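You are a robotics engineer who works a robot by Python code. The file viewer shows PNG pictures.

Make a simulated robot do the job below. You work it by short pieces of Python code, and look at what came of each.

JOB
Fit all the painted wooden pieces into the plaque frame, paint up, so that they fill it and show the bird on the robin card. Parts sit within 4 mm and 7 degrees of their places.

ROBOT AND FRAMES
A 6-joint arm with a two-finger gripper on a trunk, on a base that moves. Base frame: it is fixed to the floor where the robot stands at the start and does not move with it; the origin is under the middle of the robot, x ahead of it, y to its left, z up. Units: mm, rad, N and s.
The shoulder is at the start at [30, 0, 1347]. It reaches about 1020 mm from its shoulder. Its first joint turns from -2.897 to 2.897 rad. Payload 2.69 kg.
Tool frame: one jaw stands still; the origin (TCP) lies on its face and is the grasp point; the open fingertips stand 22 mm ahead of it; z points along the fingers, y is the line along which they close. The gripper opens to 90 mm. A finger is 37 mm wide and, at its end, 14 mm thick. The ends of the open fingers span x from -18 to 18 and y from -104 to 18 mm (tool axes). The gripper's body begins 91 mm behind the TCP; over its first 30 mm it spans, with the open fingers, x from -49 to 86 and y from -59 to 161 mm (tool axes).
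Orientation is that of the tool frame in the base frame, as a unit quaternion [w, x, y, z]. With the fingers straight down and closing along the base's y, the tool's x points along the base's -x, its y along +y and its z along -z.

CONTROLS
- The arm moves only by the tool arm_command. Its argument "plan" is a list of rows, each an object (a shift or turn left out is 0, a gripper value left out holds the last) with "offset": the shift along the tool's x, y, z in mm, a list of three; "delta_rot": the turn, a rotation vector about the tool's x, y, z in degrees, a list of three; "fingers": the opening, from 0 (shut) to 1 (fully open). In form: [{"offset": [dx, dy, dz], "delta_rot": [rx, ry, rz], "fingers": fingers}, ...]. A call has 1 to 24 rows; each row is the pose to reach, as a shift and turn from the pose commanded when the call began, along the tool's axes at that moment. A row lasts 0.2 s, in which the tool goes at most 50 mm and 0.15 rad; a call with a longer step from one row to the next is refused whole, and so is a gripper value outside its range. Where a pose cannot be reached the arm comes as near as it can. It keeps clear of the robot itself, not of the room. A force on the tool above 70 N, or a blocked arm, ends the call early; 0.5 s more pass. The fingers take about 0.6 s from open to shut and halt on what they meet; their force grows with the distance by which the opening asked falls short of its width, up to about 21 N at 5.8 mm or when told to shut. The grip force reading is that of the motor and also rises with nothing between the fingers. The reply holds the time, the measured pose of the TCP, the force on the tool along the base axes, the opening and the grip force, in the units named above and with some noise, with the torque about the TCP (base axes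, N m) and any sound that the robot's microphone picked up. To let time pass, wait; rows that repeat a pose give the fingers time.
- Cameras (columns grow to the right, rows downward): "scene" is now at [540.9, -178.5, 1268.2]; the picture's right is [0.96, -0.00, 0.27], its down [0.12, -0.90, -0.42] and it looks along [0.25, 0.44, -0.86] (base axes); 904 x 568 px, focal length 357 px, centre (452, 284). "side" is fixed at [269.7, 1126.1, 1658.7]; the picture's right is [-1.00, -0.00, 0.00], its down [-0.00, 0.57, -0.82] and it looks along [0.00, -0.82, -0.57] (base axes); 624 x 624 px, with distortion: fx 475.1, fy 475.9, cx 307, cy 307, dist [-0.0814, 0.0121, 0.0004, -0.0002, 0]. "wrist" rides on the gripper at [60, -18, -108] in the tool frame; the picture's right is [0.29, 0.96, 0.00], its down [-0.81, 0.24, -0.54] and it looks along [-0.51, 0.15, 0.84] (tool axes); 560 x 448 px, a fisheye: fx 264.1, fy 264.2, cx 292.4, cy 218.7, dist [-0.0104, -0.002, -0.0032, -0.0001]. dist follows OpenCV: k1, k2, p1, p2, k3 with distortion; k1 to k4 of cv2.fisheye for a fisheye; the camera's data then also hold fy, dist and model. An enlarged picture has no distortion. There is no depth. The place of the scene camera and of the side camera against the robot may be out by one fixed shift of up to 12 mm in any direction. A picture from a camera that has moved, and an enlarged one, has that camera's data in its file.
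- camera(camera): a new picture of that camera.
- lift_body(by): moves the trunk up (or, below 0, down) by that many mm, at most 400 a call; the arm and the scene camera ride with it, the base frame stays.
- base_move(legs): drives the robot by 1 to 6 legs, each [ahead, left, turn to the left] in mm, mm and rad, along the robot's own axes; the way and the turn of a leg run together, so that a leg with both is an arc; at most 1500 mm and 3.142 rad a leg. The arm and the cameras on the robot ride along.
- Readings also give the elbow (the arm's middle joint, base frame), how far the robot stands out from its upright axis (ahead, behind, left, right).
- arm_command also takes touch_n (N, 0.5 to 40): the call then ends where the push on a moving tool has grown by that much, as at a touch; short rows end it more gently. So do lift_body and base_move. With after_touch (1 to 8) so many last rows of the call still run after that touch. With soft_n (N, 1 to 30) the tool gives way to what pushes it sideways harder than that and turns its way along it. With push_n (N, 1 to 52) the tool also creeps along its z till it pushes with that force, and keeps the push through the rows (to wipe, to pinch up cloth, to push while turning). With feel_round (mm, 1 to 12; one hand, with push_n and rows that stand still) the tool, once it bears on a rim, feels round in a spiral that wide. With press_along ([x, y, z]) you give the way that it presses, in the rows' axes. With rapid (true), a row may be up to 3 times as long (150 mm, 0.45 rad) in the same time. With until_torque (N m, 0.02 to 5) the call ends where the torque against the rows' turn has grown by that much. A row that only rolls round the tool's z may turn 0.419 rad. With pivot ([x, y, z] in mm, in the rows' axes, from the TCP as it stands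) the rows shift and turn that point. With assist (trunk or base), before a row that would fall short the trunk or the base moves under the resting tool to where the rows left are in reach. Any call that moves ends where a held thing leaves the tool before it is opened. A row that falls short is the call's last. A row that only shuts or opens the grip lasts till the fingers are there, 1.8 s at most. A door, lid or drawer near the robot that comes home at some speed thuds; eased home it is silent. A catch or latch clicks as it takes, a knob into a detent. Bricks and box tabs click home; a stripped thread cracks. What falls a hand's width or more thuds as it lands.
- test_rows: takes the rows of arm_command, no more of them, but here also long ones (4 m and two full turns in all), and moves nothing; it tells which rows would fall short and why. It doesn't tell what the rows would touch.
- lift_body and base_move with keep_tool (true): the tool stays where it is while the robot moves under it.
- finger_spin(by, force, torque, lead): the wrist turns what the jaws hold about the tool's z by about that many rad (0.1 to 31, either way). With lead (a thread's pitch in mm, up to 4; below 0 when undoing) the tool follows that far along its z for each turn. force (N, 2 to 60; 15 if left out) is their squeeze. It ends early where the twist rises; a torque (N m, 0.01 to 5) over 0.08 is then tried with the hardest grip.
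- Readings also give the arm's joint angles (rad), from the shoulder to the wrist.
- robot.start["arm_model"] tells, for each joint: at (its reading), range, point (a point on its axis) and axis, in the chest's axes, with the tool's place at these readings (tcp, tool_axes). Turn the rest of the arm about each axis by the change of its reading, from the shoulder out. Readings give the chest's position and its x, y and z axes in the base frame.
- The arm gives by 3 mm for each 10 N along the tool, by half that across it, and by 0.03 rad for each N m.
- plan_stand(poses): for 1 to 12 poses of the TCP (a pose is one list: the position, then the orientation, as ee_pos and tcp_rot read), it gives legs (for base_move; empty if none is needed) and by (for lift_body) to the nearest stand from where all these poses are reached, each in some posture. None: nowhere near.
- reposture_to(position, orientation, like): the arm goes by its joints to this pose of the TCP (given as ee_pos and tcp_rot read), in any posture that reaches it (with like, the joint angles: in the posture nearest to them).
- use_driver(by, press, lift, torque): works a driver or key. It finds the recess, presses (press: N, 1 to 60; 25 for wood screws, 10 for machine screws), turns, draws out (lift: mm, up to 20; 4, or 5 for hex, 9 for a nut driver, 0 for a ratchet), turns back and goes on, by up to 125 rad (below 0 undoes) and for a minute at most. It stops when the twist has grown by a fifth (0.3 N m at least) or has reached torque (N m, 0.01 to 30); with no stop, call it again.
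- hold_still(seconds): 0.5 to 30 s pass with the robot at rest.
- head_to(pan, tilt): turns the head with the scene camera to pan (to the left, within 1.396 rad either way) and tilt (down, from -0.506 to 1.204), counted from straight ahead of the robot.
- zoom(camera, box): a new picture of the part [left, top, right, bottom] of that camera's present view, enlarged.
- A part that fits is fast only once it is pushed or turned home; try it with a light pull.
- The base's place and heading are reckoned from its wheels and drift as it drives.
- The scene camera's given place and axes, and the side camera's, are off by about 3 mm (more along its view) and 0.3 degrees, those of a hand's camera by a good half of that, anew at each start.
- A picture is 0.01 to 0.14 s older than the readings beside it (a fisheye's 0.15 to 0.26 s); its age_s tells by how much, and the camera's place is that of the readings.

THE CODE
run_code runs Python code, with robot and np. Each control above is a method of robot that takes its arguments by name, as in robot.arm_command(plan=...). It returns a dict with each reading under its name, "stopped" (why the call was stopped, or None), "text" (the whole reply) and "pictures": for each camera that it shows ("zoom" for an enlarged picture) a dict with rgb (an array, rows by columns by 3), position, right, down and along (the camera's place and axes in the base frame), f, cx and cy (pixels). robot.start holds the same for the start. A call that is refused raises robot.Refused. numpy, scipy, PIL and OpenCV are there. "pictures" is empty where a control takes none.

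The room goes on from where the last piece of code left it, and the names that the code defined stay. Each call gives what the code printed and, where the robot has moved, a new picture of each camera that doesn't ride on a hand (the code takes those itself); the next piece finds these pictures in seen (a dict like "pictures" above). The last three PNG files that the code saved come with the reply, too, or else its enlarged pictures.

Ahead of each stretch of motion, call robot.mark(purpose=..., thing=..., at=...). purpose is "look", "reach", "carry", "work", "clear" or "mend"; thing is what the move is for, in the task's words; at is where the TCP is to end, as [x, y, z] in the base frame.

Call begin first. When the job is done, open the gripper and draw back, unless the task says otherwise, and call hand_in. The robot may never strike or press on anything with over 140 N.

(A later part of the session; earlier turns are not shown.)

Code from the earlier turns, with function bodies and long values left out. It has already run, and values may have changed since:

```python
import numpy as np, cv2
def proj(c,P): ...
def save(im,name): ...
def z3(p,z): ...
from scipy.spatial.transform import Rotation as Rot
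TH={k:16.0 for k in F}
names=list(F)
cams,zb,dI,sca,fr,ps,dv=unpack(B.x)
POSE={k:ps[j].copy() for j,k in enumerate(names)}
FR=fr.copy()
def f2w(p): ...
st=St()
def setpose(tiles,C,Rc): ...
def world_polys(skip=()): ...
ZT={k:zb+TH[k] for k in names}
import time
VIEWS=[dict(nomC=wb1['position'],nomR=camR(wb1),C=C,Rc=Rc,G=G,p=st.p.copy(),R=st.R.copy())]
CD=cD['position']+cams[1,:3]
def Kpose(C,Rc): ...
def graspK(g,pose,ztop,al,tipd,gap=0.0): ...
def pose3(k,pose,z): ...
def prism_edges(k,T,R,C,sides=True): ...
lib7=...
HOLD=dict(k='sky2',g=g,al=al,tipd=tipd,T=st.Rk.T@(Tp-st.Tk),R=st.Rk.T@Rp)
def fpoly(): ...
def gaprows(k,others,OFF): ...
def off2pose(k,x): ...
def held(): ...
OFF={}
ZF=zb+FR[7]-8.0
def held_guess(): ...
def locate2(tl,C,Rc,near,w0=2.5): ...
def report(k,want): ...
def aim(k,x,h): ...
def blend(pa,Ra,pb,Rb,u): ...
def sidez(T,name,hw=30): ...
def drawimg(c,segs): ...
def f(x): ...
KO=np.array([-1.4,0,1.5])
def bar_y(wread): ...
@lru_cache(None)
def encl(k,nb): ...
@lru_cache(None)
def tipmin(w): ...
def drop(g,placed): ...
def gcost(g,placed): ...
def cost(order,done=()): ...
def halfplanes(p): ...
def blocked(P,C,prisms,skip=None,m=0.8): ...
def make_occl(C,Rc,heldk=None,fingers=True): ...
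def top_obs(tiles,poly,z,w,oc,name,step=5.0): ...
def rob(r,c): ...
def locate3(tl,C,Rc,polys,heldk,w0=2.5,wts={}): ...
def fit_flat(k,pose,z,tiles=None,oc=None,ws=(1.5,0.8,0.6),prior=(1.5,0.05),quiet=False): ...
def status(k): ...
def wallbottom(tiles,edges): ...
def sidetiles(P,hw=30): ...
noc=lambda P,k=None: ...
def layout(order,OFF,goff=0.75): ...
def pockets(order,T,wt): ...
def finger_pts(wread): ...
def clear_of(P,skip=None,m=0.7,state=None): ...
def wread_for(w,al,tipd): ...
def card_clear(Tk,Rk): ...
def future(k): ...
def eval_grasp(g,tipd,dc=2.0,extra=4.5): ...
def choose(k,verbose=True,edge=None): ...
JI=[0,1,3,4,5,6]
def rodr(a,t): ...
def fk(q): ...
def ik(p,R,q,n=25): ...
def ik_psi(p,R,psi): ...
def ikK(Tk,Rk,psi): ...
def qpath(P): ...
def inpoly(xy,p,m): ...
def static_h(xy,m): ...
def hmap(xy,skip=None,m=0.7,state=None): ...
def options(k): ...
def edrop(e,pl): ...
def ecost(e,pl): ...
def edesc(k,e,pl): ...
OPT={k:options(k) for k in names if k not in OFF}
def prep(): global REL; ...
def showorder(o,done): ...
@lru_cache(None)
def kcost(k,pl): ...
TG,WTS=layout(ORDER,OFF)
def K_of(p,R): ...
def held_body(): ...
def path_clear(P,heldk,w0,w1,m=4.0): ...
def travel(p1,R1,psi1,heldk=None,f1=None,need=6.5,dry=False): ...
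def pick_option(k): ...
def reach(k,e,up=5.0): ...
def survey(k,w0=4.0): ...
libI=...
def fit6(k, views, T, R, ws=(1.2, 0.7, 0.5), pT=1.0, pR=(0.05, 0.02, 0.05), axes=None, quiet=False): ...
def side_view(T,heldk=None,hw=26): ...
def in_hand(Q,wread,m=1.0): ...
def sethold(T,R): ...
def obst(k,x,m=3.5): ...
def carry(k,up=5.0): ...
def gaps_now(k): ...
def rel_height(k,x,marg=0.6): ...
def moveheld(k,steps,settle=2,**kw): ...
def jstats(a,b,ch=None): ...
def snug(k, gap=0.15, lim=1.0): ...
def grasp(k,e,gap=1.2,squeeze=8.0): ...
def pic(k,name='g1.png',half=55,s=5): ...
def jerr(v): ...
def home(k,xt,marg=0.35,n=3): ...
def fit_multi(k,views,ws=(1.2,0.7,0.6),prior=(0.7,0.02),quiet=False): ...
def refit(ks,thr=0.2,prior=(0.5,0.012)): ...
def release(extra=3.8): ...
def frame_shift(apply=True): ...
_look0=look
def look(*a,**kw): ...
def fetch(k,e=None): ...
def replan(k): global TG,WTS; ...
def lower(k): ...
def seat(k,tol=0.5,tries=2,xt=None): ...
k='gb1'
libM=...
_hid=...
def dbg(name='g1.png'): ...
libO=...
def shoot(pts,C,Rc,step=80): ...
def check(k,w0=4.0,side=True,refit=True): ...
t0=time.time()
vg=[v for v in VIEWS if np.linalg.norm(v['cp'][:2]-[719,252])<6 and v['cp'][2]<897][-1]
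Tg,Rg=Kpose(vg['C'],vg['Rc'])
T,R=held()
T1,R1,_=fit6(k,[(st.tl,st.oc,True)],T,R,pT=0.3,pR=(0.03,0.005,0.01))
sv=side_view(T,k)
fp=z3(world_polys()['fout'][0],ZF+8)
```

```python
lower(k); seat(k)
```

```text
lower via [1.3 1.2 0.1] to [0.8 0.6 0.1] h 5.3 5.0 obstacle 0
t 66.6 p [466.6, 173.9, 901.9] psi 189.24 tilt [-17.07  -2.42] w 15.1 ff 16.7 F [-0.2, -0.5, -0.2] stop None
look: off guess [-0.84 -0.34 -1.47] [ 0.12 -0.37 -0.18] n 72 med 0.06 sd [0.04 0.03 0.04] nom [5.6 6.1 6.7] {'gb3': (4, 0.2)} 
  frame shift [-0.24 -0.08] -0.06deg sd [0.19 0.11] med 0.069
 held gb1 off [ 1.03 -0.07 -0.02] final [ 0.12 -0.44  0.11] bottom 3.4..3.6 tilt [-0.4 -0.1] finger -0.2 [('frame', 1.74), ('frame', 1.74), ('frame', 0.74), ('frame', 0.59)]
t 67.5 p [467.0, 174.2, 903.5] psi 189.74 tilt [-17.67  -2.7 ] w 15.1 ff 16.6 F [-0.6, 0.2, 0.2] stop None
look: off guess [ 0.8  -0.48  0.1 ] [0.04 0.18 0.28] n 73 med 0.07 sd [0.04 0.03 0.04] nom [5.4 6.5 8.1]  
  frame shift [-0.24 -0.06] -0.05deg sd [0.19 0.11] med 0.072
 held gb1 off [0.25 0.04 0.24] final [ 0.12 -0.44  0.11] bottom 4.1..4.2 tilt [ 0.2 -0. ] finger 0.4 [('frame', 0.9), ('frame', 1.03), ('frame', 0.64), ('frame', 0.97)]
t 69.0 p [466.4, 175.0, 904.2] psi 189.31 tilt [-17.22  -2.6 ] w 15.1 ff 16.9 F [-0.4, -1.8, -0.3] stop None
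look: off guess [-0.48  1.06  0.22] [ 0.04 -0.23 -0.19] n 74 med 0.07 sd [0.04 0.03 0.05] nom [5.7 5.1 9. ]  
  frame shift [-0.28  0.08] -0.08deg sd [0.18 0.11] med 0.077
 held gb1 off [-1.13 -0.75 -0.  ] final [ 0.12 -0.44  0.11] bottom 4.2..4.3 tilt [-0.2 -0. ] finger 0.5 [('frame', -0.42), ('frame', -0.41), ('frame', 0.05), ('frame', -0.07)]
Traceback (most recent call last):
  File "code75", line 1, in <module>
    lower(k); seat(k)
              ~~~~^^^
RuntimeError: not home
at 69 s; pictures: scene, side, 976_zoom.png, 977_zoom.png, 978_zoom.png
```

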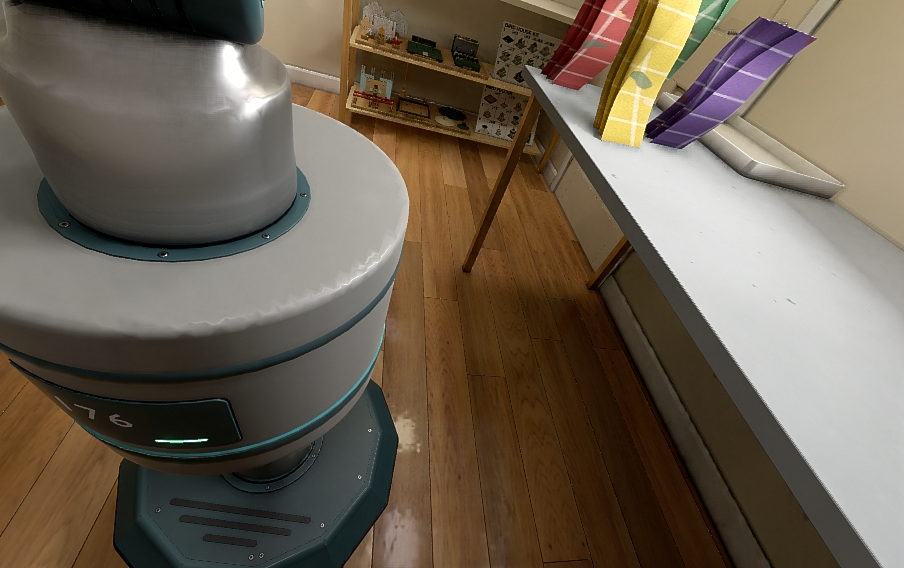

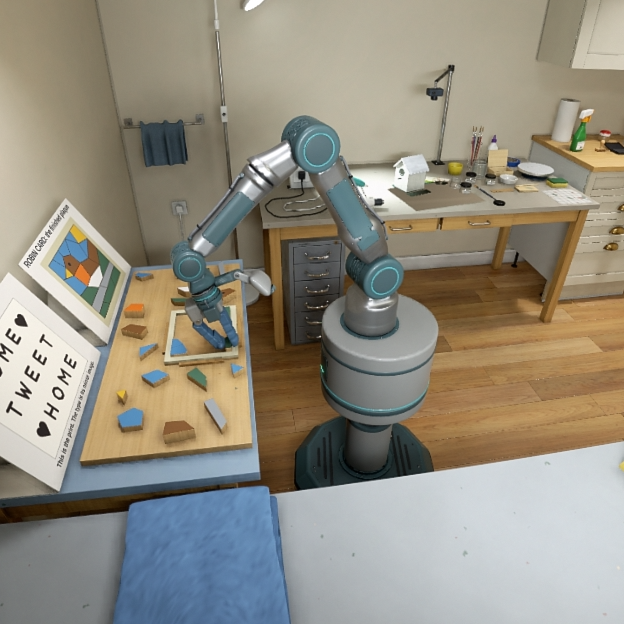

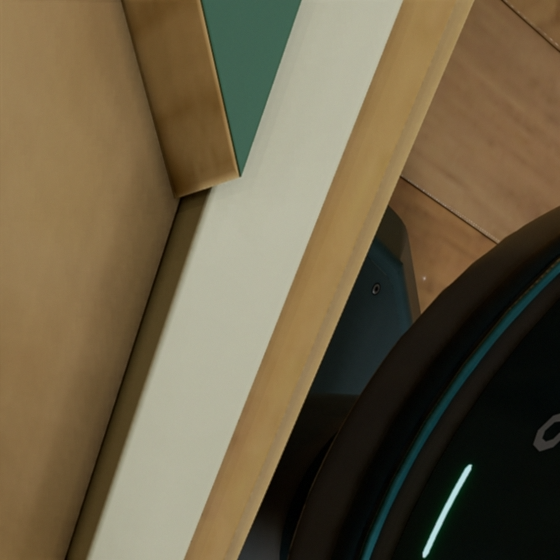

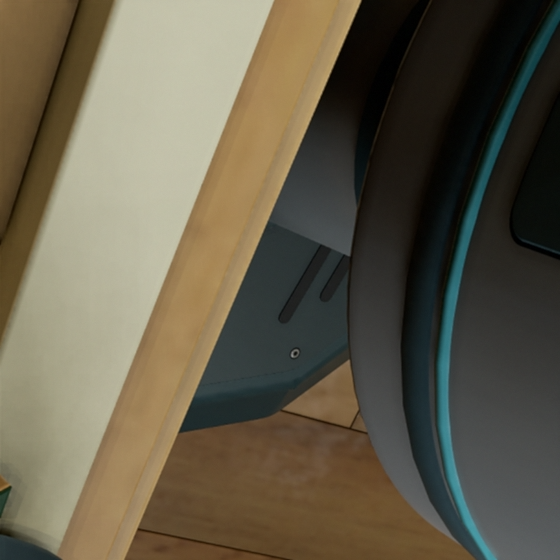

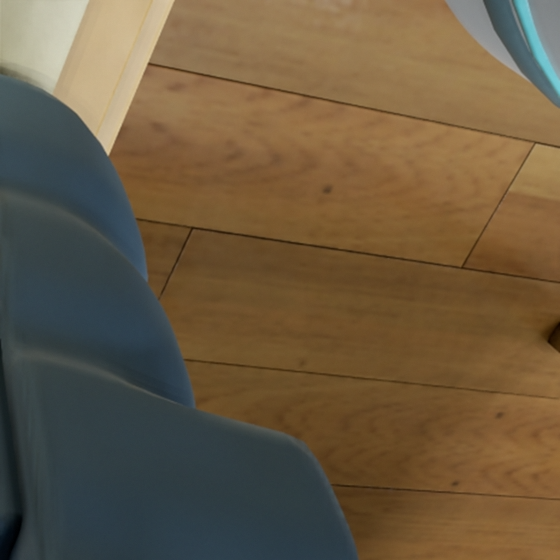

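```python
libP=r'''
def smooth_sync(wl=0.3):
    L=[]
    for v in VIEWS[::-1]:
        if np.linalg.norm(v['cp']-st.cp)>35 or np.linalg.norm(Rot.from_matrix(v['cR']@st.cR.T).as_rotvec())>0.06 or v.get('epoch')!=EPOCH: break
        if L and np.allclose(v['cp'],L[-1][2]): continue
        Tk,Rk=Kpose(v['C'],v['Rc']); L.append((Tk-Rk@KO-v['cp'],Rot.from_matrix(Rk@v['cR'].T).as_rotvec(),v['cp']))
    if len(L)>1:
        st.dp=wl*L[0][0]+(1-wl)*np.mean([l[0] for l in L],0); st.dR=Rot.from_rotvec(wl*L[0][1]+(1-wl)*np.mean([l[1] for l in L],0)).as_matrix()
def look(*a,**kw):
    _look0(*a,**kw); VIEWS[-1]['epoch']=EPOCH; frame_shift(); st.dp_last,st.dR_last=st.dp.copy(),st.dR.copy(); smooth_sync()
def good(k,x,xt):
    Fa,Fb,_=gaprows(k,set(names)-set(OFF)-{k},TG); loss=-(Fa@(x-TG[k])).min() if len(Fb) else 0
    print('  takes %.2f from the pieces to come'%loss); return loss<0.45 and np.abs(x-xt).max()<1.6 and st.last[1].min()<rel_height(k,x)+1.6
def seat(k,tries=2,xt=None):
    xt=snug(k) if xt is None else xt
    for i in range(tries+1):
        x=st.last[0]
        if good(k,x,xt): break
        if i==tries: raise RuntimeError('not home')
        d=(xt-x)*[1,1,0]; home(k,xt+d/max(np.linalg.norm(d),1e-6)*0.3,n=3 if np.linalg.norm(d)>1.5 else 2)
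    ok=release(); pic(k,'g3.png')
    if not ok: raise RuntimeError('does not lie flat')
'''
open('libP.py','w').write(libP); exec(libP); EPOCH=0
print(release()); pic(k); dbg('g2.png')
```

```text
t 70.0 p [465.8, 176.0, 902.7] psi 189.31 tilt [-17.22  -2.6 ] w 19.4 ff 0.1 F [-0.4, 0.1, -0.1] stop None
look: off guess [-0.1   0.94 -0.27] [-0.08  0.06  0.01] n 76 med 0.07 sd [0.04 0.03 0.04] nom [4.9 5.3 7.4]  
  frame shift [-0.25  0.09] -0.07deg sd [0.17 0.1 ] med 0.075
  fit gb1 d [ 0.24 -0.66] 0.24deg sd [0.02 0.05] 0.09 {'w0': (2, -0.08), 'w1': (4, -0.06), 'w2': (4, -0.04), 'w3': (9, -0.02)}
  placed gb1 off [-0.45 -0.62  0.12] target [ 0.12 -0.44  0.11] gaps [('frame', 0.23), ('frame', 0.3), ('frame', 0.08), ('frame', 0.19)]
  lie: dz -0.01 tilt [-0.7  0.2] med 0.02 n 34
True
at 70 s; pictures: scene, side, g1.png, g2.png
```

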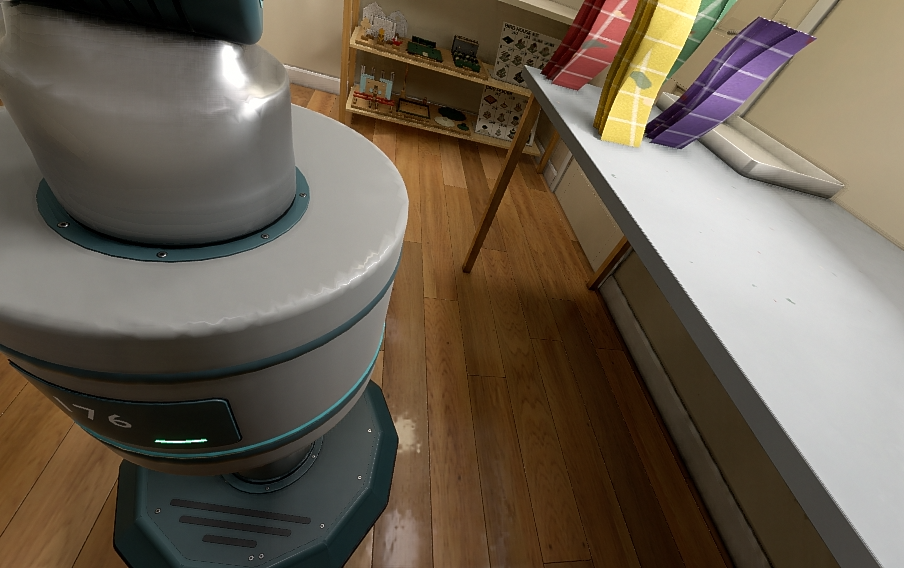

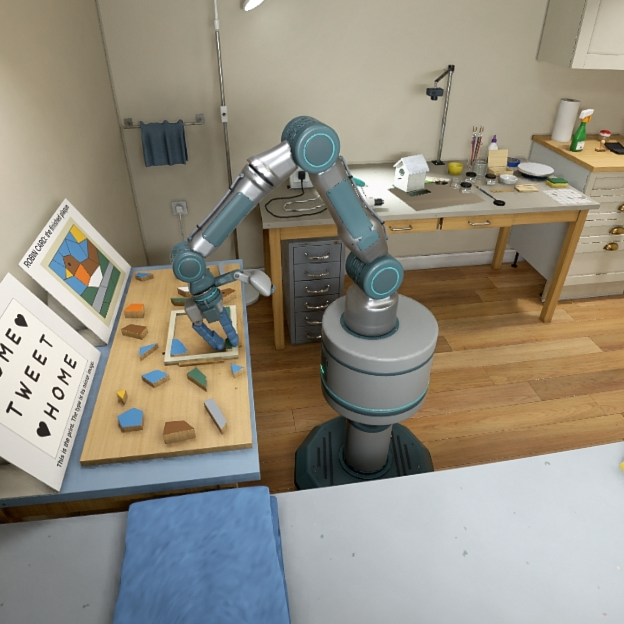

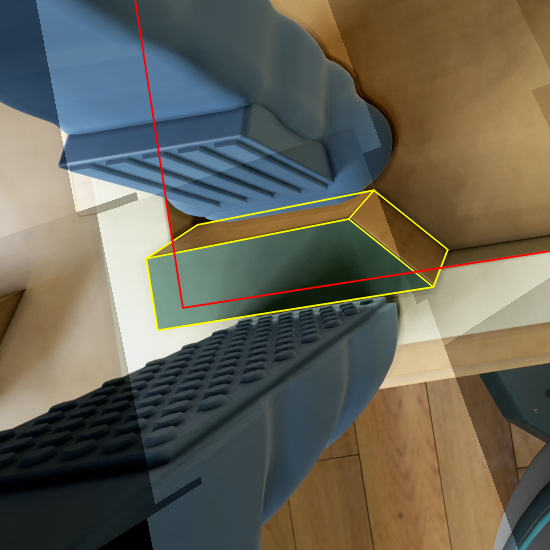

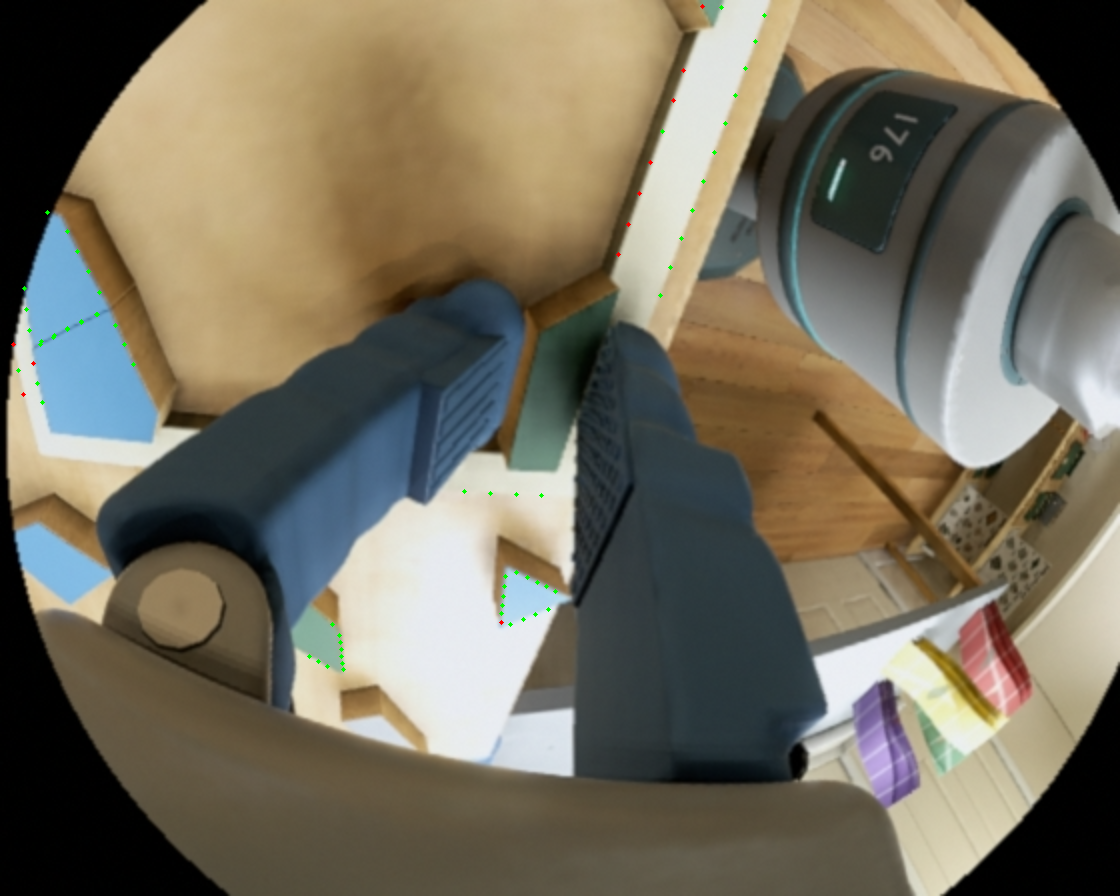

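```python
libQ=r'''
def side_room(k,e,gap=1.2):
    Tk,Rk=graspK(e['g'],POSE[k],ZT[k],e['al'],e['tipd'],gap); P=Tk+np.vstack(finger_pts(e['wo']))@Rk.T
    for m in (1,1.5,2,2.5,3,4,5):
        if (P[:,2]-hmap(P[:,:2],k,m))[hmap(P[:,:2],k,m)>zb+1].min(initial=9)<0.5: return m-0.5
    return 5
def pick_option(k,verbose=False):
    pl=frozenset(OFF); L=sorted(OPT[k],key=lambda e:ecost(e,pl)); c0=ecost(L[0],pl); S=[]
    for e in L[:60]:
        if ecost(e,pl)>c0+2.5: break
        rm=side_room(k,e); S.append((ecost(e,pl)+0.7*max(0,3-rm)+0.8*max(0,1.8-e['pc']),rm,e))
    S.sort(key=lambda s:s[0])
    for c,rm,e in S[:6 if verbose else 1]: print(edesc(k,e,pl),'room',rm,'cost %.1f'%c)
    return S[0][2]
'''
open('libQ.py','w').write(libQ); exec(libQ)
e=pick_option('gb2',True); save(np.zeros((8,8,3),np.uint8),'g1.png')
```

```text
gb2: e1F side2 s14 w17.7 xc-11 com-20 marg3 tip11.5 lean14 pick1.2 card152 drop6.9 psi 268>9  room 4.5 cost 9.9
gb2: e1F side2 s16 w17.8 xc-11 com-18 marg3 tip11.5 lean14 pick1.2 card154 drop6.9 psi 268>9  room 2.0 cost 10.2
gb2: e1F side2 s12 w17.6 xc-11 com-22 marg3 tip11.5 lean14 pick1.2 card150 drop6.9 psi 268>9  room 5 cost 10.5
gb2: e1F side2 s10 w17.6 xc-11 com-24 marg3 tip11.5 lean14 pick1.2 card149 drop6.9 psi 268>9  room 5 cost 11.0
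at 70 s; pictures: g1.png
```

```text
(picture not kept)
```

```python
k='gb2'; fetch(k,e)
```

```text
travel rows 12 rapid False dpsi 78 zc+21 clear 8.2 card 162 q6min 0.99 lim 0.11
t 73.0 p [641.8, -30.4, 915.3] psi 267.73 tilt [ -0.85 -13.98] w 22.1 ff 0.0 F [-0.4, -1.0, -0.1] stop None
look: off guess [-1.77  0.86  0.72] [ 0.28  0.59 -0.01] n 226 med 0.07 sd [0.02 0.01 0.02] nom [3.5 5.3 8.1]  
  flat gb2 d [0.09 0.03] -0.00deg sd [0.04 0.01] 0.04 {0: (4, 0.04), 1: (15, -0.04), 2: (5, 0.03), 3: (23, -0.03)}
t 75.5 p [642.0, -30.7, 892.6] psi 267.67 tilt [ -0.4 -14.1] w 16.9 ff 18.0 F [0.3, 0.6, -0.1] stop None
  expected w 17.2
look: off guess [-0.1   0.59 -0.86] [ 0.13 -0.17  0.04] n 159 med 0.09 sd [0.02 0.03 0.02] nom [2.5 4.  7.5]  
  K err [-0.12 -0.78  0.69] dz -0.86
  flat gb2 d [0.21 0.2 ] -1.29deg sd [0.05 0.02] 0.05 {0: (4, 0.07), 1: (15, -0.0), 2: (5, 0.03), 3: (11, -0.09)}
  fit6 gb2 d [ 0.09 -0.02 -0.09] [ 0.1 -0.1 -0. ] sd [0.07 0.04 0.12] [0.2 0.1 0.1] {'w0': (4, 0.01), 'w1': (15, 0.03), 'w2': (5, 0.0), 'w3': (11, -0.1), 'wb0': (4, 0.04), 'wb1': (2, -0.1), 's1': (6, 0.18), 's2': (5, 0.38), 's3': (11, -0.01), 'sb1': (5, -0.49), 'sb2': (6, -0.35)}
  in K [[30.2, 0.8, 8.1], [16.0, -15.1, 3.9], [-47.9, -16.5, 3.3], [-66.6, 2.5, 8.1]]
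Traceback (most recent call last):
  File "code78", line 1, in <module>
    k='gb2'; fetch(k,e)
             ~~~~~^^^^^
RuntimeError: odd grasp
at 76 s; pictures: scene, side, 1071_zoom.png, 1072_zoom.png, 1073_zoom.png
```

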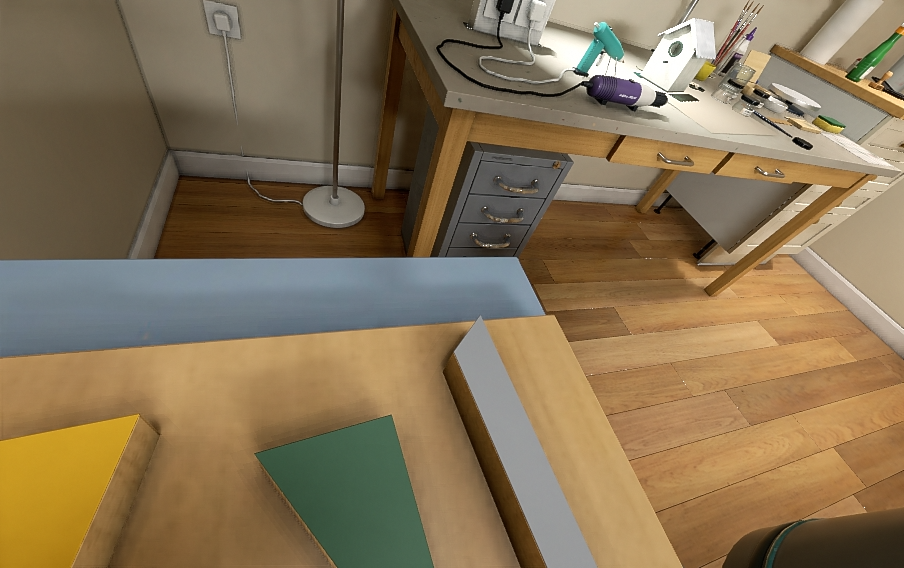

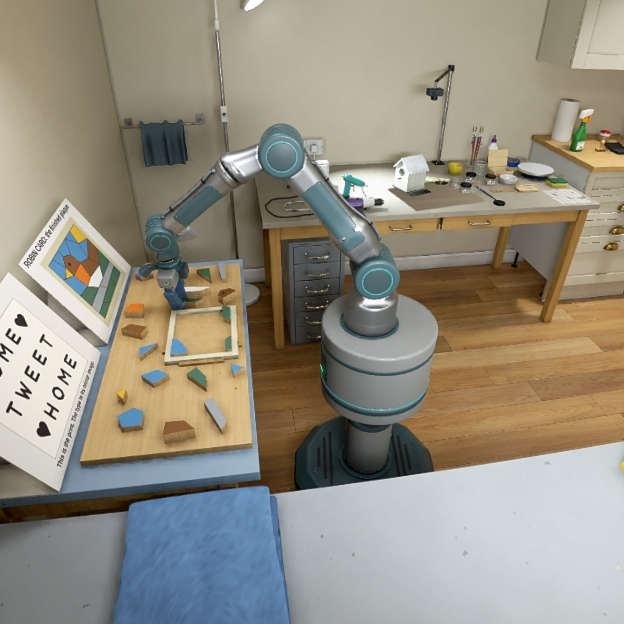

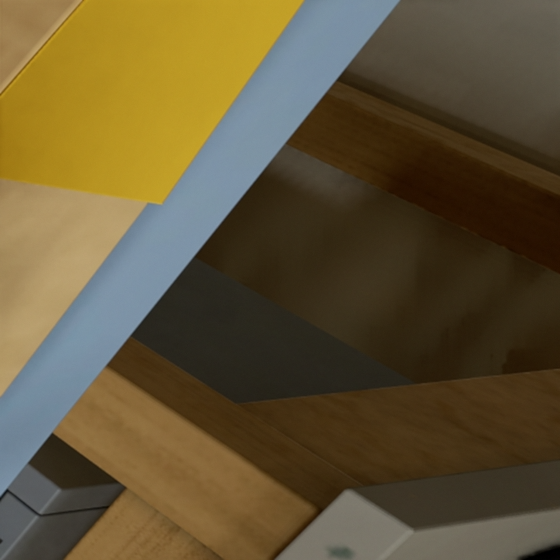

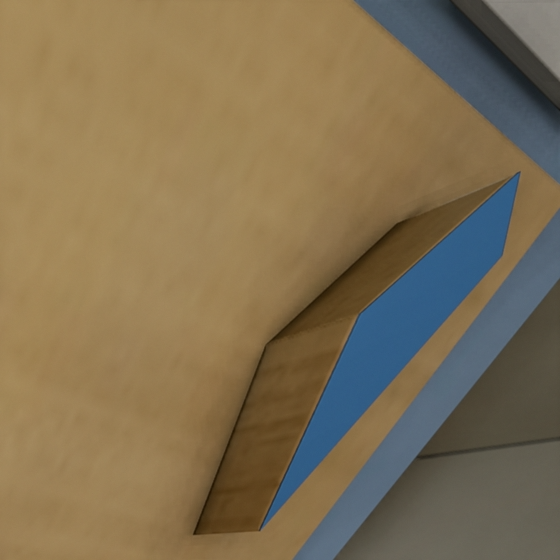

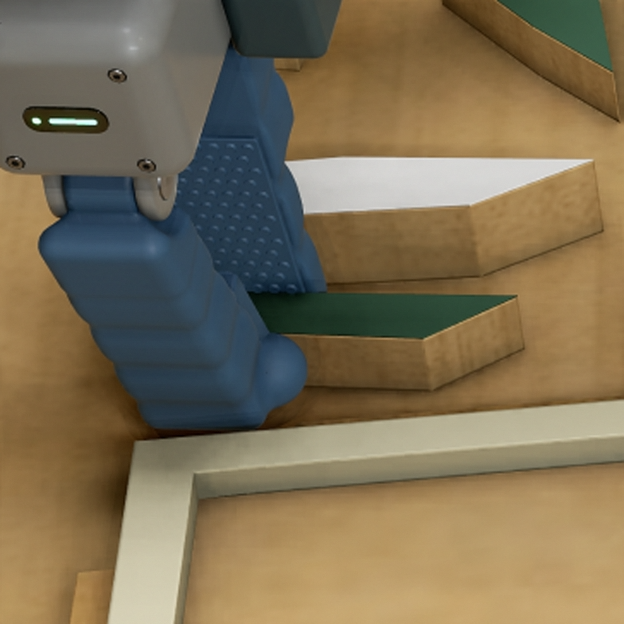

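```python
libI=libI.replace("    return tl,oc,True","    return tl,oc,False").replace("med=np.median(np.abs(res)),n=len(res))","med=np.median(np.abs(res[np.char.startswith(lab,'w')])),n=len(res))"); exec(libI)
carry(k); st.last=check(k); pic(k,'g2.png',half=70,s=4.5)
```

```text
insert at [-0.18  1.27 -0.02] clear 1.97 final [ 0.04 -0.42  0.03] hover 21.0
travel rows 21 rapid True dpsi -259 zc+31 clear 10.0 card 155 q6min 0.50 lim 0.13
t 80.2 p [486.6, 133.6, 921.0] psi 9.93 tilt [14.25  2.28] w 16.9 ff 18.0 F [-0.3, 0.5, -0.7] stop None
look: off guess [ 1.11 -3.2  -0.01] [-0.39 -0.18  0.64] n 234 med 0.06 sd [0.01 0.02 0.02] nom [4.7 1.5 9.3] {'head': (14, 0.3)} 
  fit6 gb2 d [ 0.04 -0.06 -0.13] [-0.4  0.1 -0.1] sd [0.08 0.04 0.1 ] [0.2 0.1 0.1] {'w0': (4, -0.02), 'w1': (15, 0.01), 'w2': (5, -0.05), 'w3': (11, 0.03), 'wb0': (4, 0.01), 'wb1': (2, 0.22), 's0': (4, -0.04), 's1': (7, 0.12), 's2': (1, -0.03), 's3': (1, 0.03)}
 held gb2 off [3.3  2.2  0.37] final [ 0.04 -0.42  0.03] bottom 21.0..21.6 tilt [-0.6  0.2] finger 13.7 [('gb1', 4.96), ('gb1', 4.79), ('gb3', 0.37), ('gb3', 0.54), ('frame', 2.45), ('frame', 3.3)]
at 80 s; pictures: scene, side, g2.png
```

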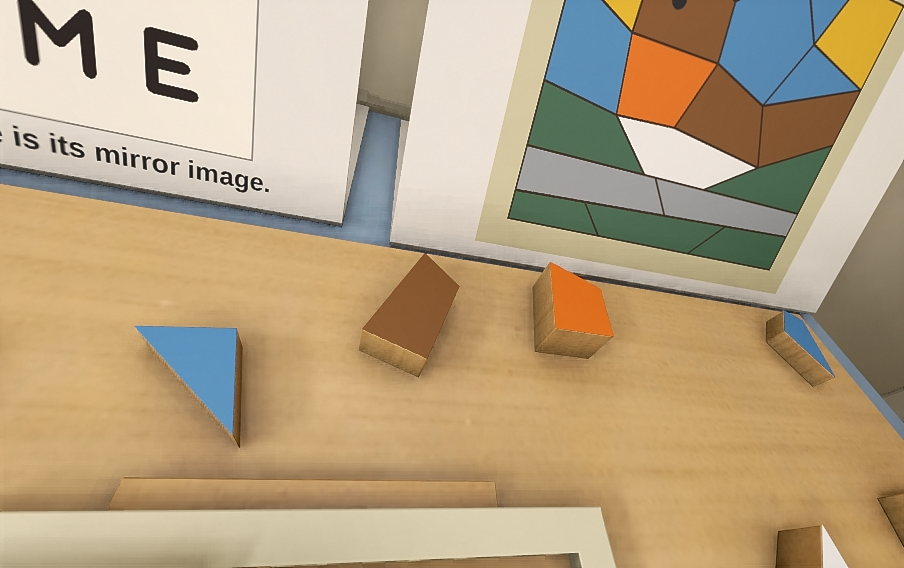

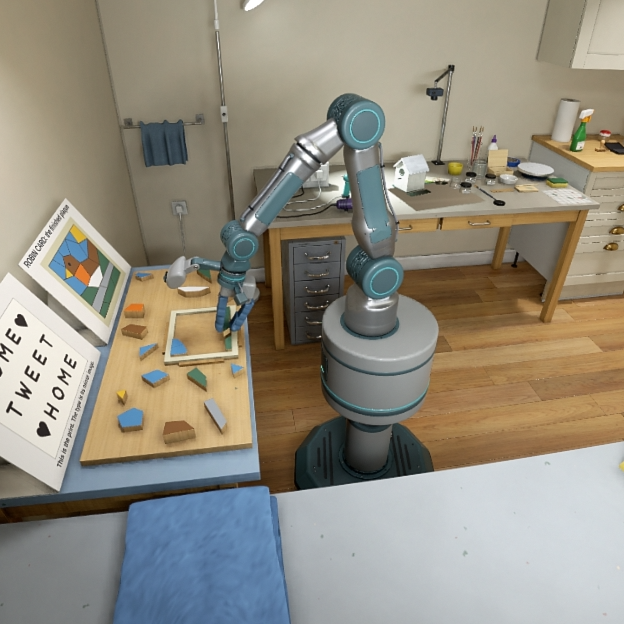

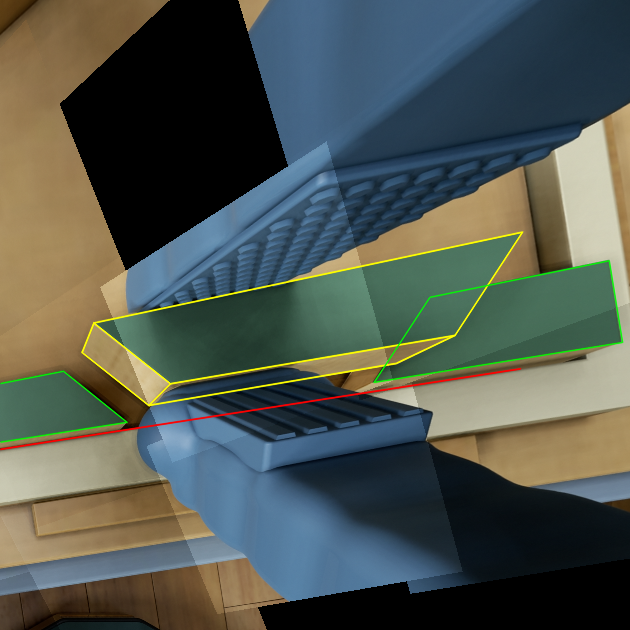

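```python
libR=r'''
def good(k,x,xt):
    Fa,Fb,_=gaprows(k,set(names)-set(OFF)-{k},TG); loss=-(Fa@(x-TG[k])).min() if len(Fb) else 0
    A,b,lab=gaprows(k,set(OFF),OFF); gp=A@x+b; bm=st.last[1].max()
    loose=[g_ for g_,l in zip(gp,lab) if bm>(8 if l=='frame' else TH[l])-0.8]
    print('  takes %.2f from the pieces to come'%loss,'' if not loose else 'gap to what it is not yet beside %.2f'%min(loose))
    return loss<0.45 and np.abs(x-xt).max()<1.6 and st.last[1].min()<rel_height(k,x)+1.6 and (not loose or min(loose)>0.12)
'''
open('libR.py','w').write(libR); exec(libR)
HOLD['xi']=np.array([-0.2,2.0,0]); lower(k); print(snug(k),rel_height(k,snug(k),0.35)); good(k,st.last[0],snug(k)); pic(k,'g2.png',half=70,s=4.5)
```

```text
lower via [-0.2  2.   0. ] to [-0.2  0.9 -0. ] h 8.8 8.5 obstacle 0
t 81.8 p [484.5, 136.4, 907.2] psi 9.38 tilt [13.52  2.4 ] w 16.9 ff 17.3 F [-0.4, -0.7, -0.8] stop None
look: off guess [-1.04  0.64 -0.04] [ 0.13  0.14 -0.47] n 227 med 0.05 sd [0.01 0.02 0.02] nom [5.2 1.3 8.4]  
 held gb2 off [-1.05 -0.26 -0.25] final [ 0.04 -0.42  0.03] bottom 8.3..8.5 tilt [ 0.1 -0.1] finger 1.3 [('gb1', 0.42), ('gb1', 0.68), ('gb3', 1.65), ('gb3', 1.28), ('frame', 0.7), ('frame', 0.23)]
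[-0.1114911  -0.53309581 -0.00563605] 7.557332095543165
  takes 0.66 from the pieces to come gap to what it is not yet beside 0.23
at 82 s; pictures: scene, side, g2.png
```

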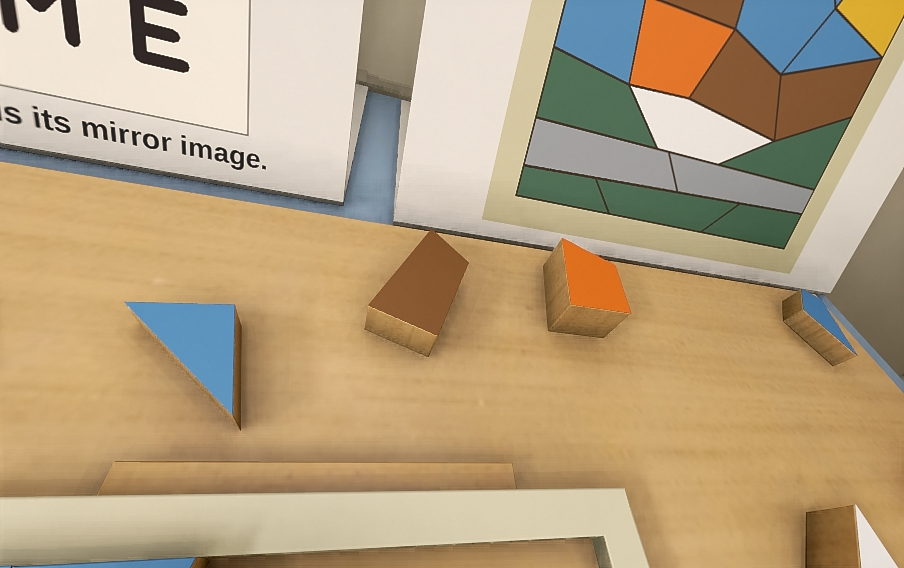

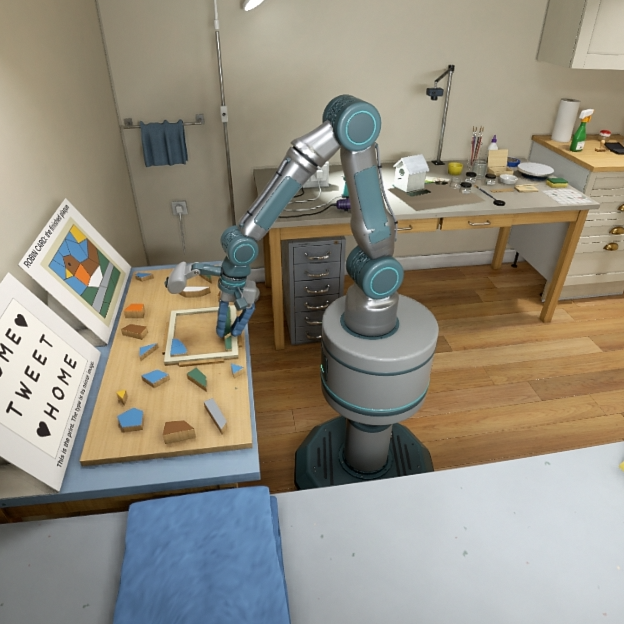

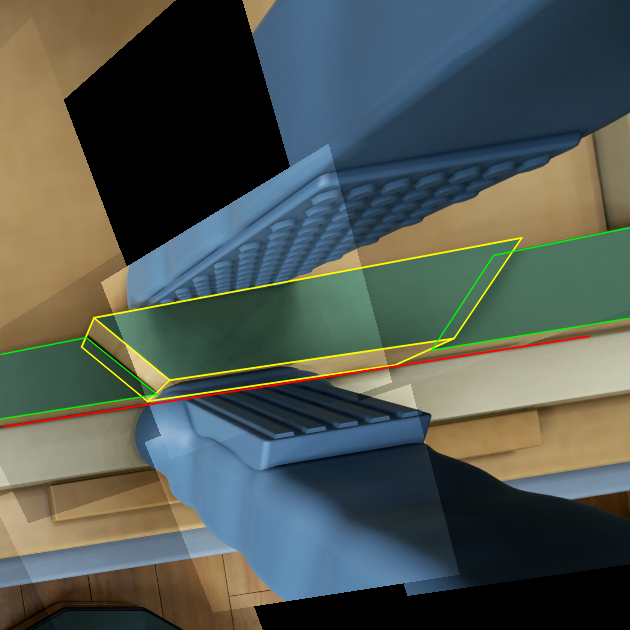

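```python
xt=np.array([-0.4,-0.1,-0.05]); moveheld(k,[(xt+[0,0.25,0],7.6),(xt,6.8)]); st.last=check(k,w0=1.5,refit=False); good(k,st.last[0],xt)
if st.last[1].max()<7.6: print(release())
pic(k,'g2.png',half=70,s=4.5)
```

```text
t 82.7 p [484.2, 136.7, 905.5] psi 9.54 tilt [13.67  2.43] w 16.9 ff 17.4 F [1.8, 0.4, 0.2] stop None
look: off guess [-0.03  1.37 -0.02] [ 0.13  0.17 -0.36] n 224 med 0.06 sd [0.01 0.02 0.02] nom [5.2 1.9 8.5]  
 held gb2 off [-1.85 -0.09 -0.24] final [ 0.04 -0.42  0.03] bottom 6.6..6.9 tilt [ 0.2 -0.1] finger -0.4 [('gb1', -0.06), ('gb1', 0.2), ('gb3', 2.36), ('gb3', 1.99), ('frame', 0.86), ('frame', 0.41)]
  takes 0.85 from the pieces to come 
t 83.7 p [484.0, 137.0, 905.3] psi 9.55 tilt [13.6   2.35] w 20.7 ff 0.2 F [0.7, -0.5, -0.1] stop None
look: off guess [-0.59  0.67 -0.38] [ 0.02  0.05 -0.02] n 235 med 0.07 sd [0.02 0.02 0.03] nom [4.4 1.4 8.2]  
  fit gb2 d [-0.25 -0.35] -0.02deg sd [0.02 0.04] 0.03 {'w0': (4, 0.02), 'w1': (15, -0.01), 'w2': (5, 0.02), 'w3': (20, 0.0)}
  moved gb1 [-0.45 -0.62  0.12] -> [-0.66 -0.66 -0.05] sd [0.02 0.04] n 28
  placed gb2 off [-1.54 -0.39 -0.25] target [ 0.04 -0.42  0.03] gaps [('gb1', 0.31), ('gb1', 0.45), ('gb3', 1.92), ('gb3', 1.54), ('frame', 0.57), ('frame', 0.1)]
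  lie: dz 0.24 tilt [ 0.3 -0.1] med 0.01 n 67
True
at 84 s; pictures: scene, side, g2.png
```

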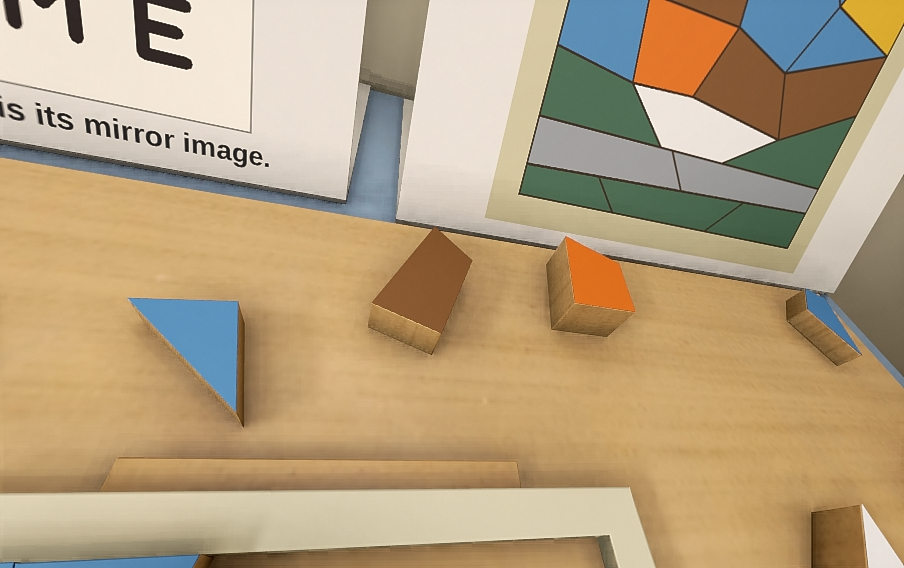

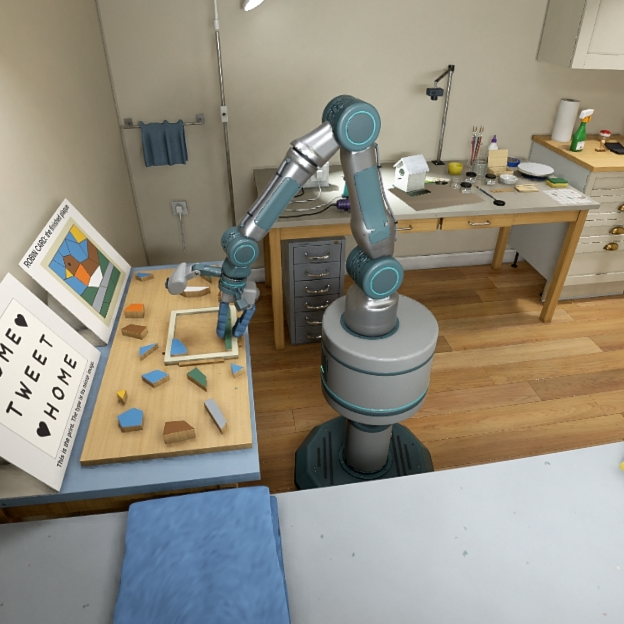

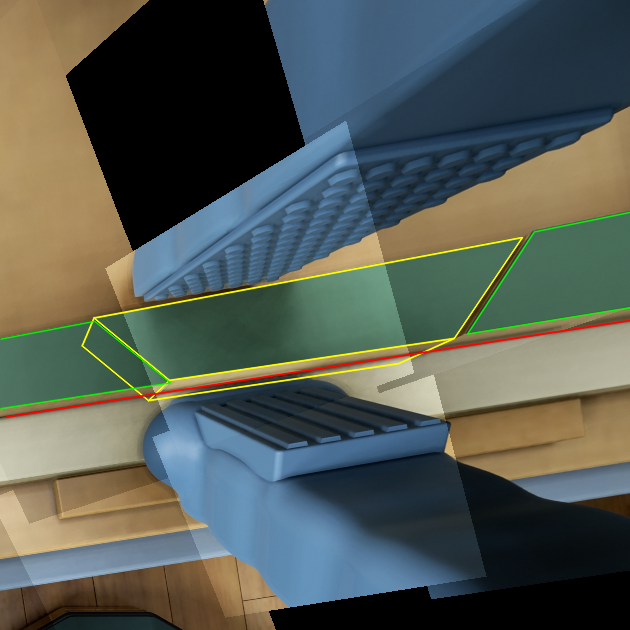

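```python
np.set_printoptions(linewidth=200,suppress=True)
prev=None
for v in VIEWS[10:]:
    q=np.array(v['q'])[JI]; qc,d,dp=jerr(v)
    if prev is not None and np.allclose(prev[1],q) and np.allclose(prev[0],qc): continue
    dq=np.zeros(6) if prev is None else (qc-prev[0])*1000
    print('L' if np.abs(dq).max()>150 else ' ',np.clip(dq,-99,99).round(0),'enc',((q-qc)*1000).round(0),'true',(d*1000).round(0),dp.round(1)); prev=(qc,q)
save(np.zeros((8,8,3),np.uint8),'g1.png')
```

```text
[0. 0. 0. 0. 0. 0.] enc [ -7. -15.  13.  -4.   3.   6.] true [  1.  -4.   2.   5.   5. -10.] [ 2.6  3.9 10.6]
  [  1.  28.  20. -17. -49.  27.] enc [ -7. -18.  16.  -3.   0.  11.] true [-1. -6.  4.  8.  4. -5.] [ 2.2  5.6 10.6]
L [-99. -99.  99.  99.  99. -99.] enc [-8. -8.  6.  4.  6.  8.] true [-2. -2. -1.  0.  3. -1.] [ 3.9  4.3 10. ]
  [ -0.  15.  13.   6. -26.  -1.] enc [-10. -11.   7.   0.   6.  12.] true [-6. -3. -1. -3.  2.  5.] [ 4.4  5.3 10.5]
  [ 6.  0.  5.  2. -2. -9.] enc [ -7. -13.   9.   4.   2.   6.] true [-2. -5.  1.  2. -2. -2.] [ 4.5  4.5 10.3]
  [ 0. -0. -0. -0.  0.  0.] enc [ -9. -11.   9.   4.   2.   7.] true [-2. -4.  1.  1. -1. -1.] [ 4.5  4.6 10.2]
L [-99.  99. -99.  99.  99.  99.] enc [ -7. -14.  14.  -0.  -3.   3.] true [-2. -3. -1. -4.  4. -3.] [ 3.6  3.8 11.6]
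  [ -0.  19.  34.   6. -56.  -6.] enc [ -5. -14.  13.  -1.  -3.   5.] true [ 0. -2. -2. -5.  4. -1.] [ 4.5  2.2 10.6]
L [ 37. -99.  99. -99. -99.  99.] enc [-7. -8.  3. -4.  7.  7.] true [  1.  -6.   3.   5.   3. -14.] [ 2.6  2.9 10.8]
  [ -3.  32.   7. -16. -35.  20.] enc [ -6. -10.   5.  -2.   0.   5.] true [  3.  -4.   2.   7.   4. -12.] [ 3.2  2.3 10.1]
  [-1.  6. -8. -1.  0. -3.] enc [ -7. -11.   6.  -3.   2.  10.] true [ 3. -5.  4.  7.  4. -7.] [ 2.1  2.2 10.1]
  [ 0.  1. -4. -1.  1. -3.] enc [-7. -9.  5. -2.  5. 14.] true [ 2. -5.  3.  8.  7. -7.] [ 2.   2.5 10.3]
  [-0. -0.  0.  0.  0. -0.] enc [-7. -9.  1. -0.  9.  4.] true [  1.  -4.  -1.   8.  11. -14.] [ 2.3  3.3 10.8]
L [-64.  99. -99. -99.  99. -99.] enc [ -6. -15.  20.  -3.  -6.   8.] true [-0. -4.  5.  4. -0. -2.] [2.7 3.9 9.9]
  [  1.  14.  24.  -3. -34.   1.] enc [ -7. -17.  24.  -1.  -8.   7.] true [-1. -8. 14.  1. -8. -1.] [2.4 3.6 9.4]
L [ 72. -99.  99.  99. -99.  99.] enc [-7. -8.  1. -1.  9.  5.] true [-0. -2. -3. -3.  5.  1.] [ 4.8  3.1 10.9]
  [  4.   7.  21.  16. -32. -13.] enc [ -6. -12.   9.  -0.  -3.   8.] true [ 1. -5.  4. -3. -5.  0.] [4.3 2.6 9.5]
  [-3.  3. -5. -0.  9. -0.] enc [ -5. -10.   5.  -0.   2.   3.] true [ 2. -2.  0. -3. -1. -6.] [5.1 2.2 9.6]
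  [-1. -3.  4.  0. -4.  6.] enc [ -9. -12.   8.  -1.  -3.   9.] true [-0. -5.  3. -2. -5. -1.] [4.6 3.2 9.8]
  [ 0. -0.  0. -0.  0. -0.] enc [-11. -10.   7.  -1.  -3.  11.] true [-2. -3.  1. -2. -4.  1.] [4.5 4.2 9.6]
L [ 99.  99. -99. -99. -99. -99.] enc [ -8. -17.  14.  -1.  -1.   7.] true [-1. -3.  0.  7.  5. -7.] [ 2.7  5.  10.3]
  [  0.  25.  21. -18. -52.  24.] enc [ -6. -14.  13.   3.   1.   4.] true [-1. -4.  4.  9. -1. -7.] [2.6 5.6 9.4]
L [-99. -99.  99.  99. -99.  99.] enc [-10.  -7.   3. -16.   3.  24.] true [  5.  -4.   2.   8.   0. -26.] [3.8 2.2 9.7]
  [ -7.  27.   8.   1. -26.  21.] enc [-10.  -8.   4.  -8.   1.  16.] true [  3.  -5.   3.  10.   2. -16.] [2.7 2.9 9.6]
  [-0.  2.  4. -3. -7. -1.] enc [-12. -10.   5.  -6.   1.  15.] true [  1.  -3.   0.  12.   5. -13.] [3.1 4.  9.6]
  [-0. -0. -0. -0.  0.  0.] enc [-12.  -8.   3.  -6.   3.  17.] true [  0.  -3.   2.  11.   3. -14.] [2.6 4.  9.3]
at 84 s; pictures: g1.png
```

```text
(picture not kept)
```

```python
k='brL'; fetch(k); lower(k); print(snug(k),rel_height(k,snug(k),0.35))
```

```text
brL: e1 side2 s42 w20.7 xc-11 com1 marg3 tip7.5 lean20 pick2.8 card214 drop5.8 psi 33>191  room 5 cost 6.8
travel rows 10 rapid False dpsi 23 zc+18 clear 7.5 card 224 q6min 0.47 lim 0.26
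t 86.3 p [469.8, 414.9, 919.3] psi 32.40 tilt [16.52 10.11] w 24.1 ff 0.1 F [0.3, -0.3, 0.3] stop None
look: off guess [-0.82 -1.3  -0.89] [-0.39 -0.13 -0.24] n 132 med 0.04 sd [0.02 0.03 0.05] nom [5.3 0.6 5.6]  
  flat brL d [-0.02  0.05] 0.05deg sd [0.02 0.03] 0.03 {0: (4, -0.03), 1: (22, 0.01), 2: (4, -0.03), 3: (17, -0.01)}
t 88.8 p [472.6, 416.3, 901.7] psi 33.01 tilt [16.12 10.52] w 18.4 ff 15.8 F [0.8, -0.6, -0.3] stop None
  expected w 19.4
look: off guess [ 0.86  0.46 -0.16] [ 0.01 -0.37  0.25] n 55 med 0.02 sd [0.06 0.05 0.47] nom [ 4.  -0.   5.2]  
  K err [-0.09  0.86  0.47] dz -0.16
  flat brL d [0.11 0.81] 1.31deg sd [0.03 0.05] 0.05 {0: (3, -0.26), 2: (4, -0.05), 3: (19, 0.0)}
  fit6 brL d [-0.55  0.12  1.11] [ 3.6 -0.1  0.1] sd [0.06 0.03 0.07] [0.2 0.1 0.1] {'w0': (4, -0.02), 'w1': (10, -0.05), 'w2': (5, 0.04), 'w3': (19, -0.02), 'wb2': (5, -0.29), 'wb3': (5, -0.09), 's1': (7, -0.02), 's3': (5, 0.18)}
  in K [[-39.7, -18.1, 6.3], [-40.2, 2.0, 15.0], [53.5, 0.5, 14.3], [39.3, -16.5, 6.9]]
 insert at [1.23 1.32 0.08] clear 1.97 final [-0.14 -0.64  0.01] hover 21.0
travel rows 22 rapid False dpsi 158 zc+32 clear 8.9 card 216 q6min 0.48 lim 0.57
t 93.7 p [491.1, 167.4, 927.7] psi 189.88 tilt [-22.94  -3.56] w 18.4 ff 15.1 F [0.2, 0.3, -0.1] stop None
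look: off guess [2.09 1.3  0.88] [ 0.42  0.25 -0.44] n 119 med 0.06 sd [0.04 0.03 0.03] nom [4.3 6.2 8.7]  
  frame shift [-0.18  0.33] -0.05deg sd [0.17 0.11] med 0.063
  fit6 brL d [-0.38  0.21  0.15] [-0.   0.1  0. ] sd [0.05 0.05 0.09] [0.2 0.1 0.1] {'w0': (4, 0.05), 'w1': (10, 0.01), 'w2': (5, -0.02), 'w3': (19, 0.05), 'wb2': (5, 0.1), 'wb3': (5, 0.1), 's0': (1, 0.76), 's1': (4, 0.43), 's3': (7, -0.23)}
 held brL off [-0.32  3.25 -0.15] final [-0.14 -0.64  0.01] bottom 21.4..22.0 tilt [ 0.3 -0.3] finger 19.9 [('gb1', 4.68), ('gb1', 4.7), ('gb2', 3.96), ('gb2', 4.08), ('frame', 0.5), ('frame', 0.33)]
 lower via [1.2 1.3 0.1] to [0.6 0.4 0.1] h 5.1 4.8 obstacle 0
t 95.4 p [489.4, 165.5, 912.0] psi 190.15 tilt [-22.55  -4.24] w 18.4 ff 15.4 F [0.2, -0.6, 0.6] stop None
look: off guess [ 0.08  0.6  -0.12] [-0.37 -0.14  0.34] n 112 med 0.05 sd [0.03 0.03 0.03] nom [4.  5.2 8.2]  
  frame shift [-0.28  0.33] -0.06deg sd [0.16 0.11] med 0.056
 held brL off [0.2  0.66 0.23] final [-0.14 -0.64  0.01] bottom 4.4..5.0 tilt [-0.1  0.4] finger 1.1 [('gb1', 1.52), ('gb1', 2.07), ('gb2', 1.34), ('gb2', 2.12), ('frame', 0.89), ('frame', 0.99)]
[-0.19941644 -0.64081288  0.0170616 ] 3.839845886590956
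at 95 s; pictures: scene, side, g1.png, g2.png
```

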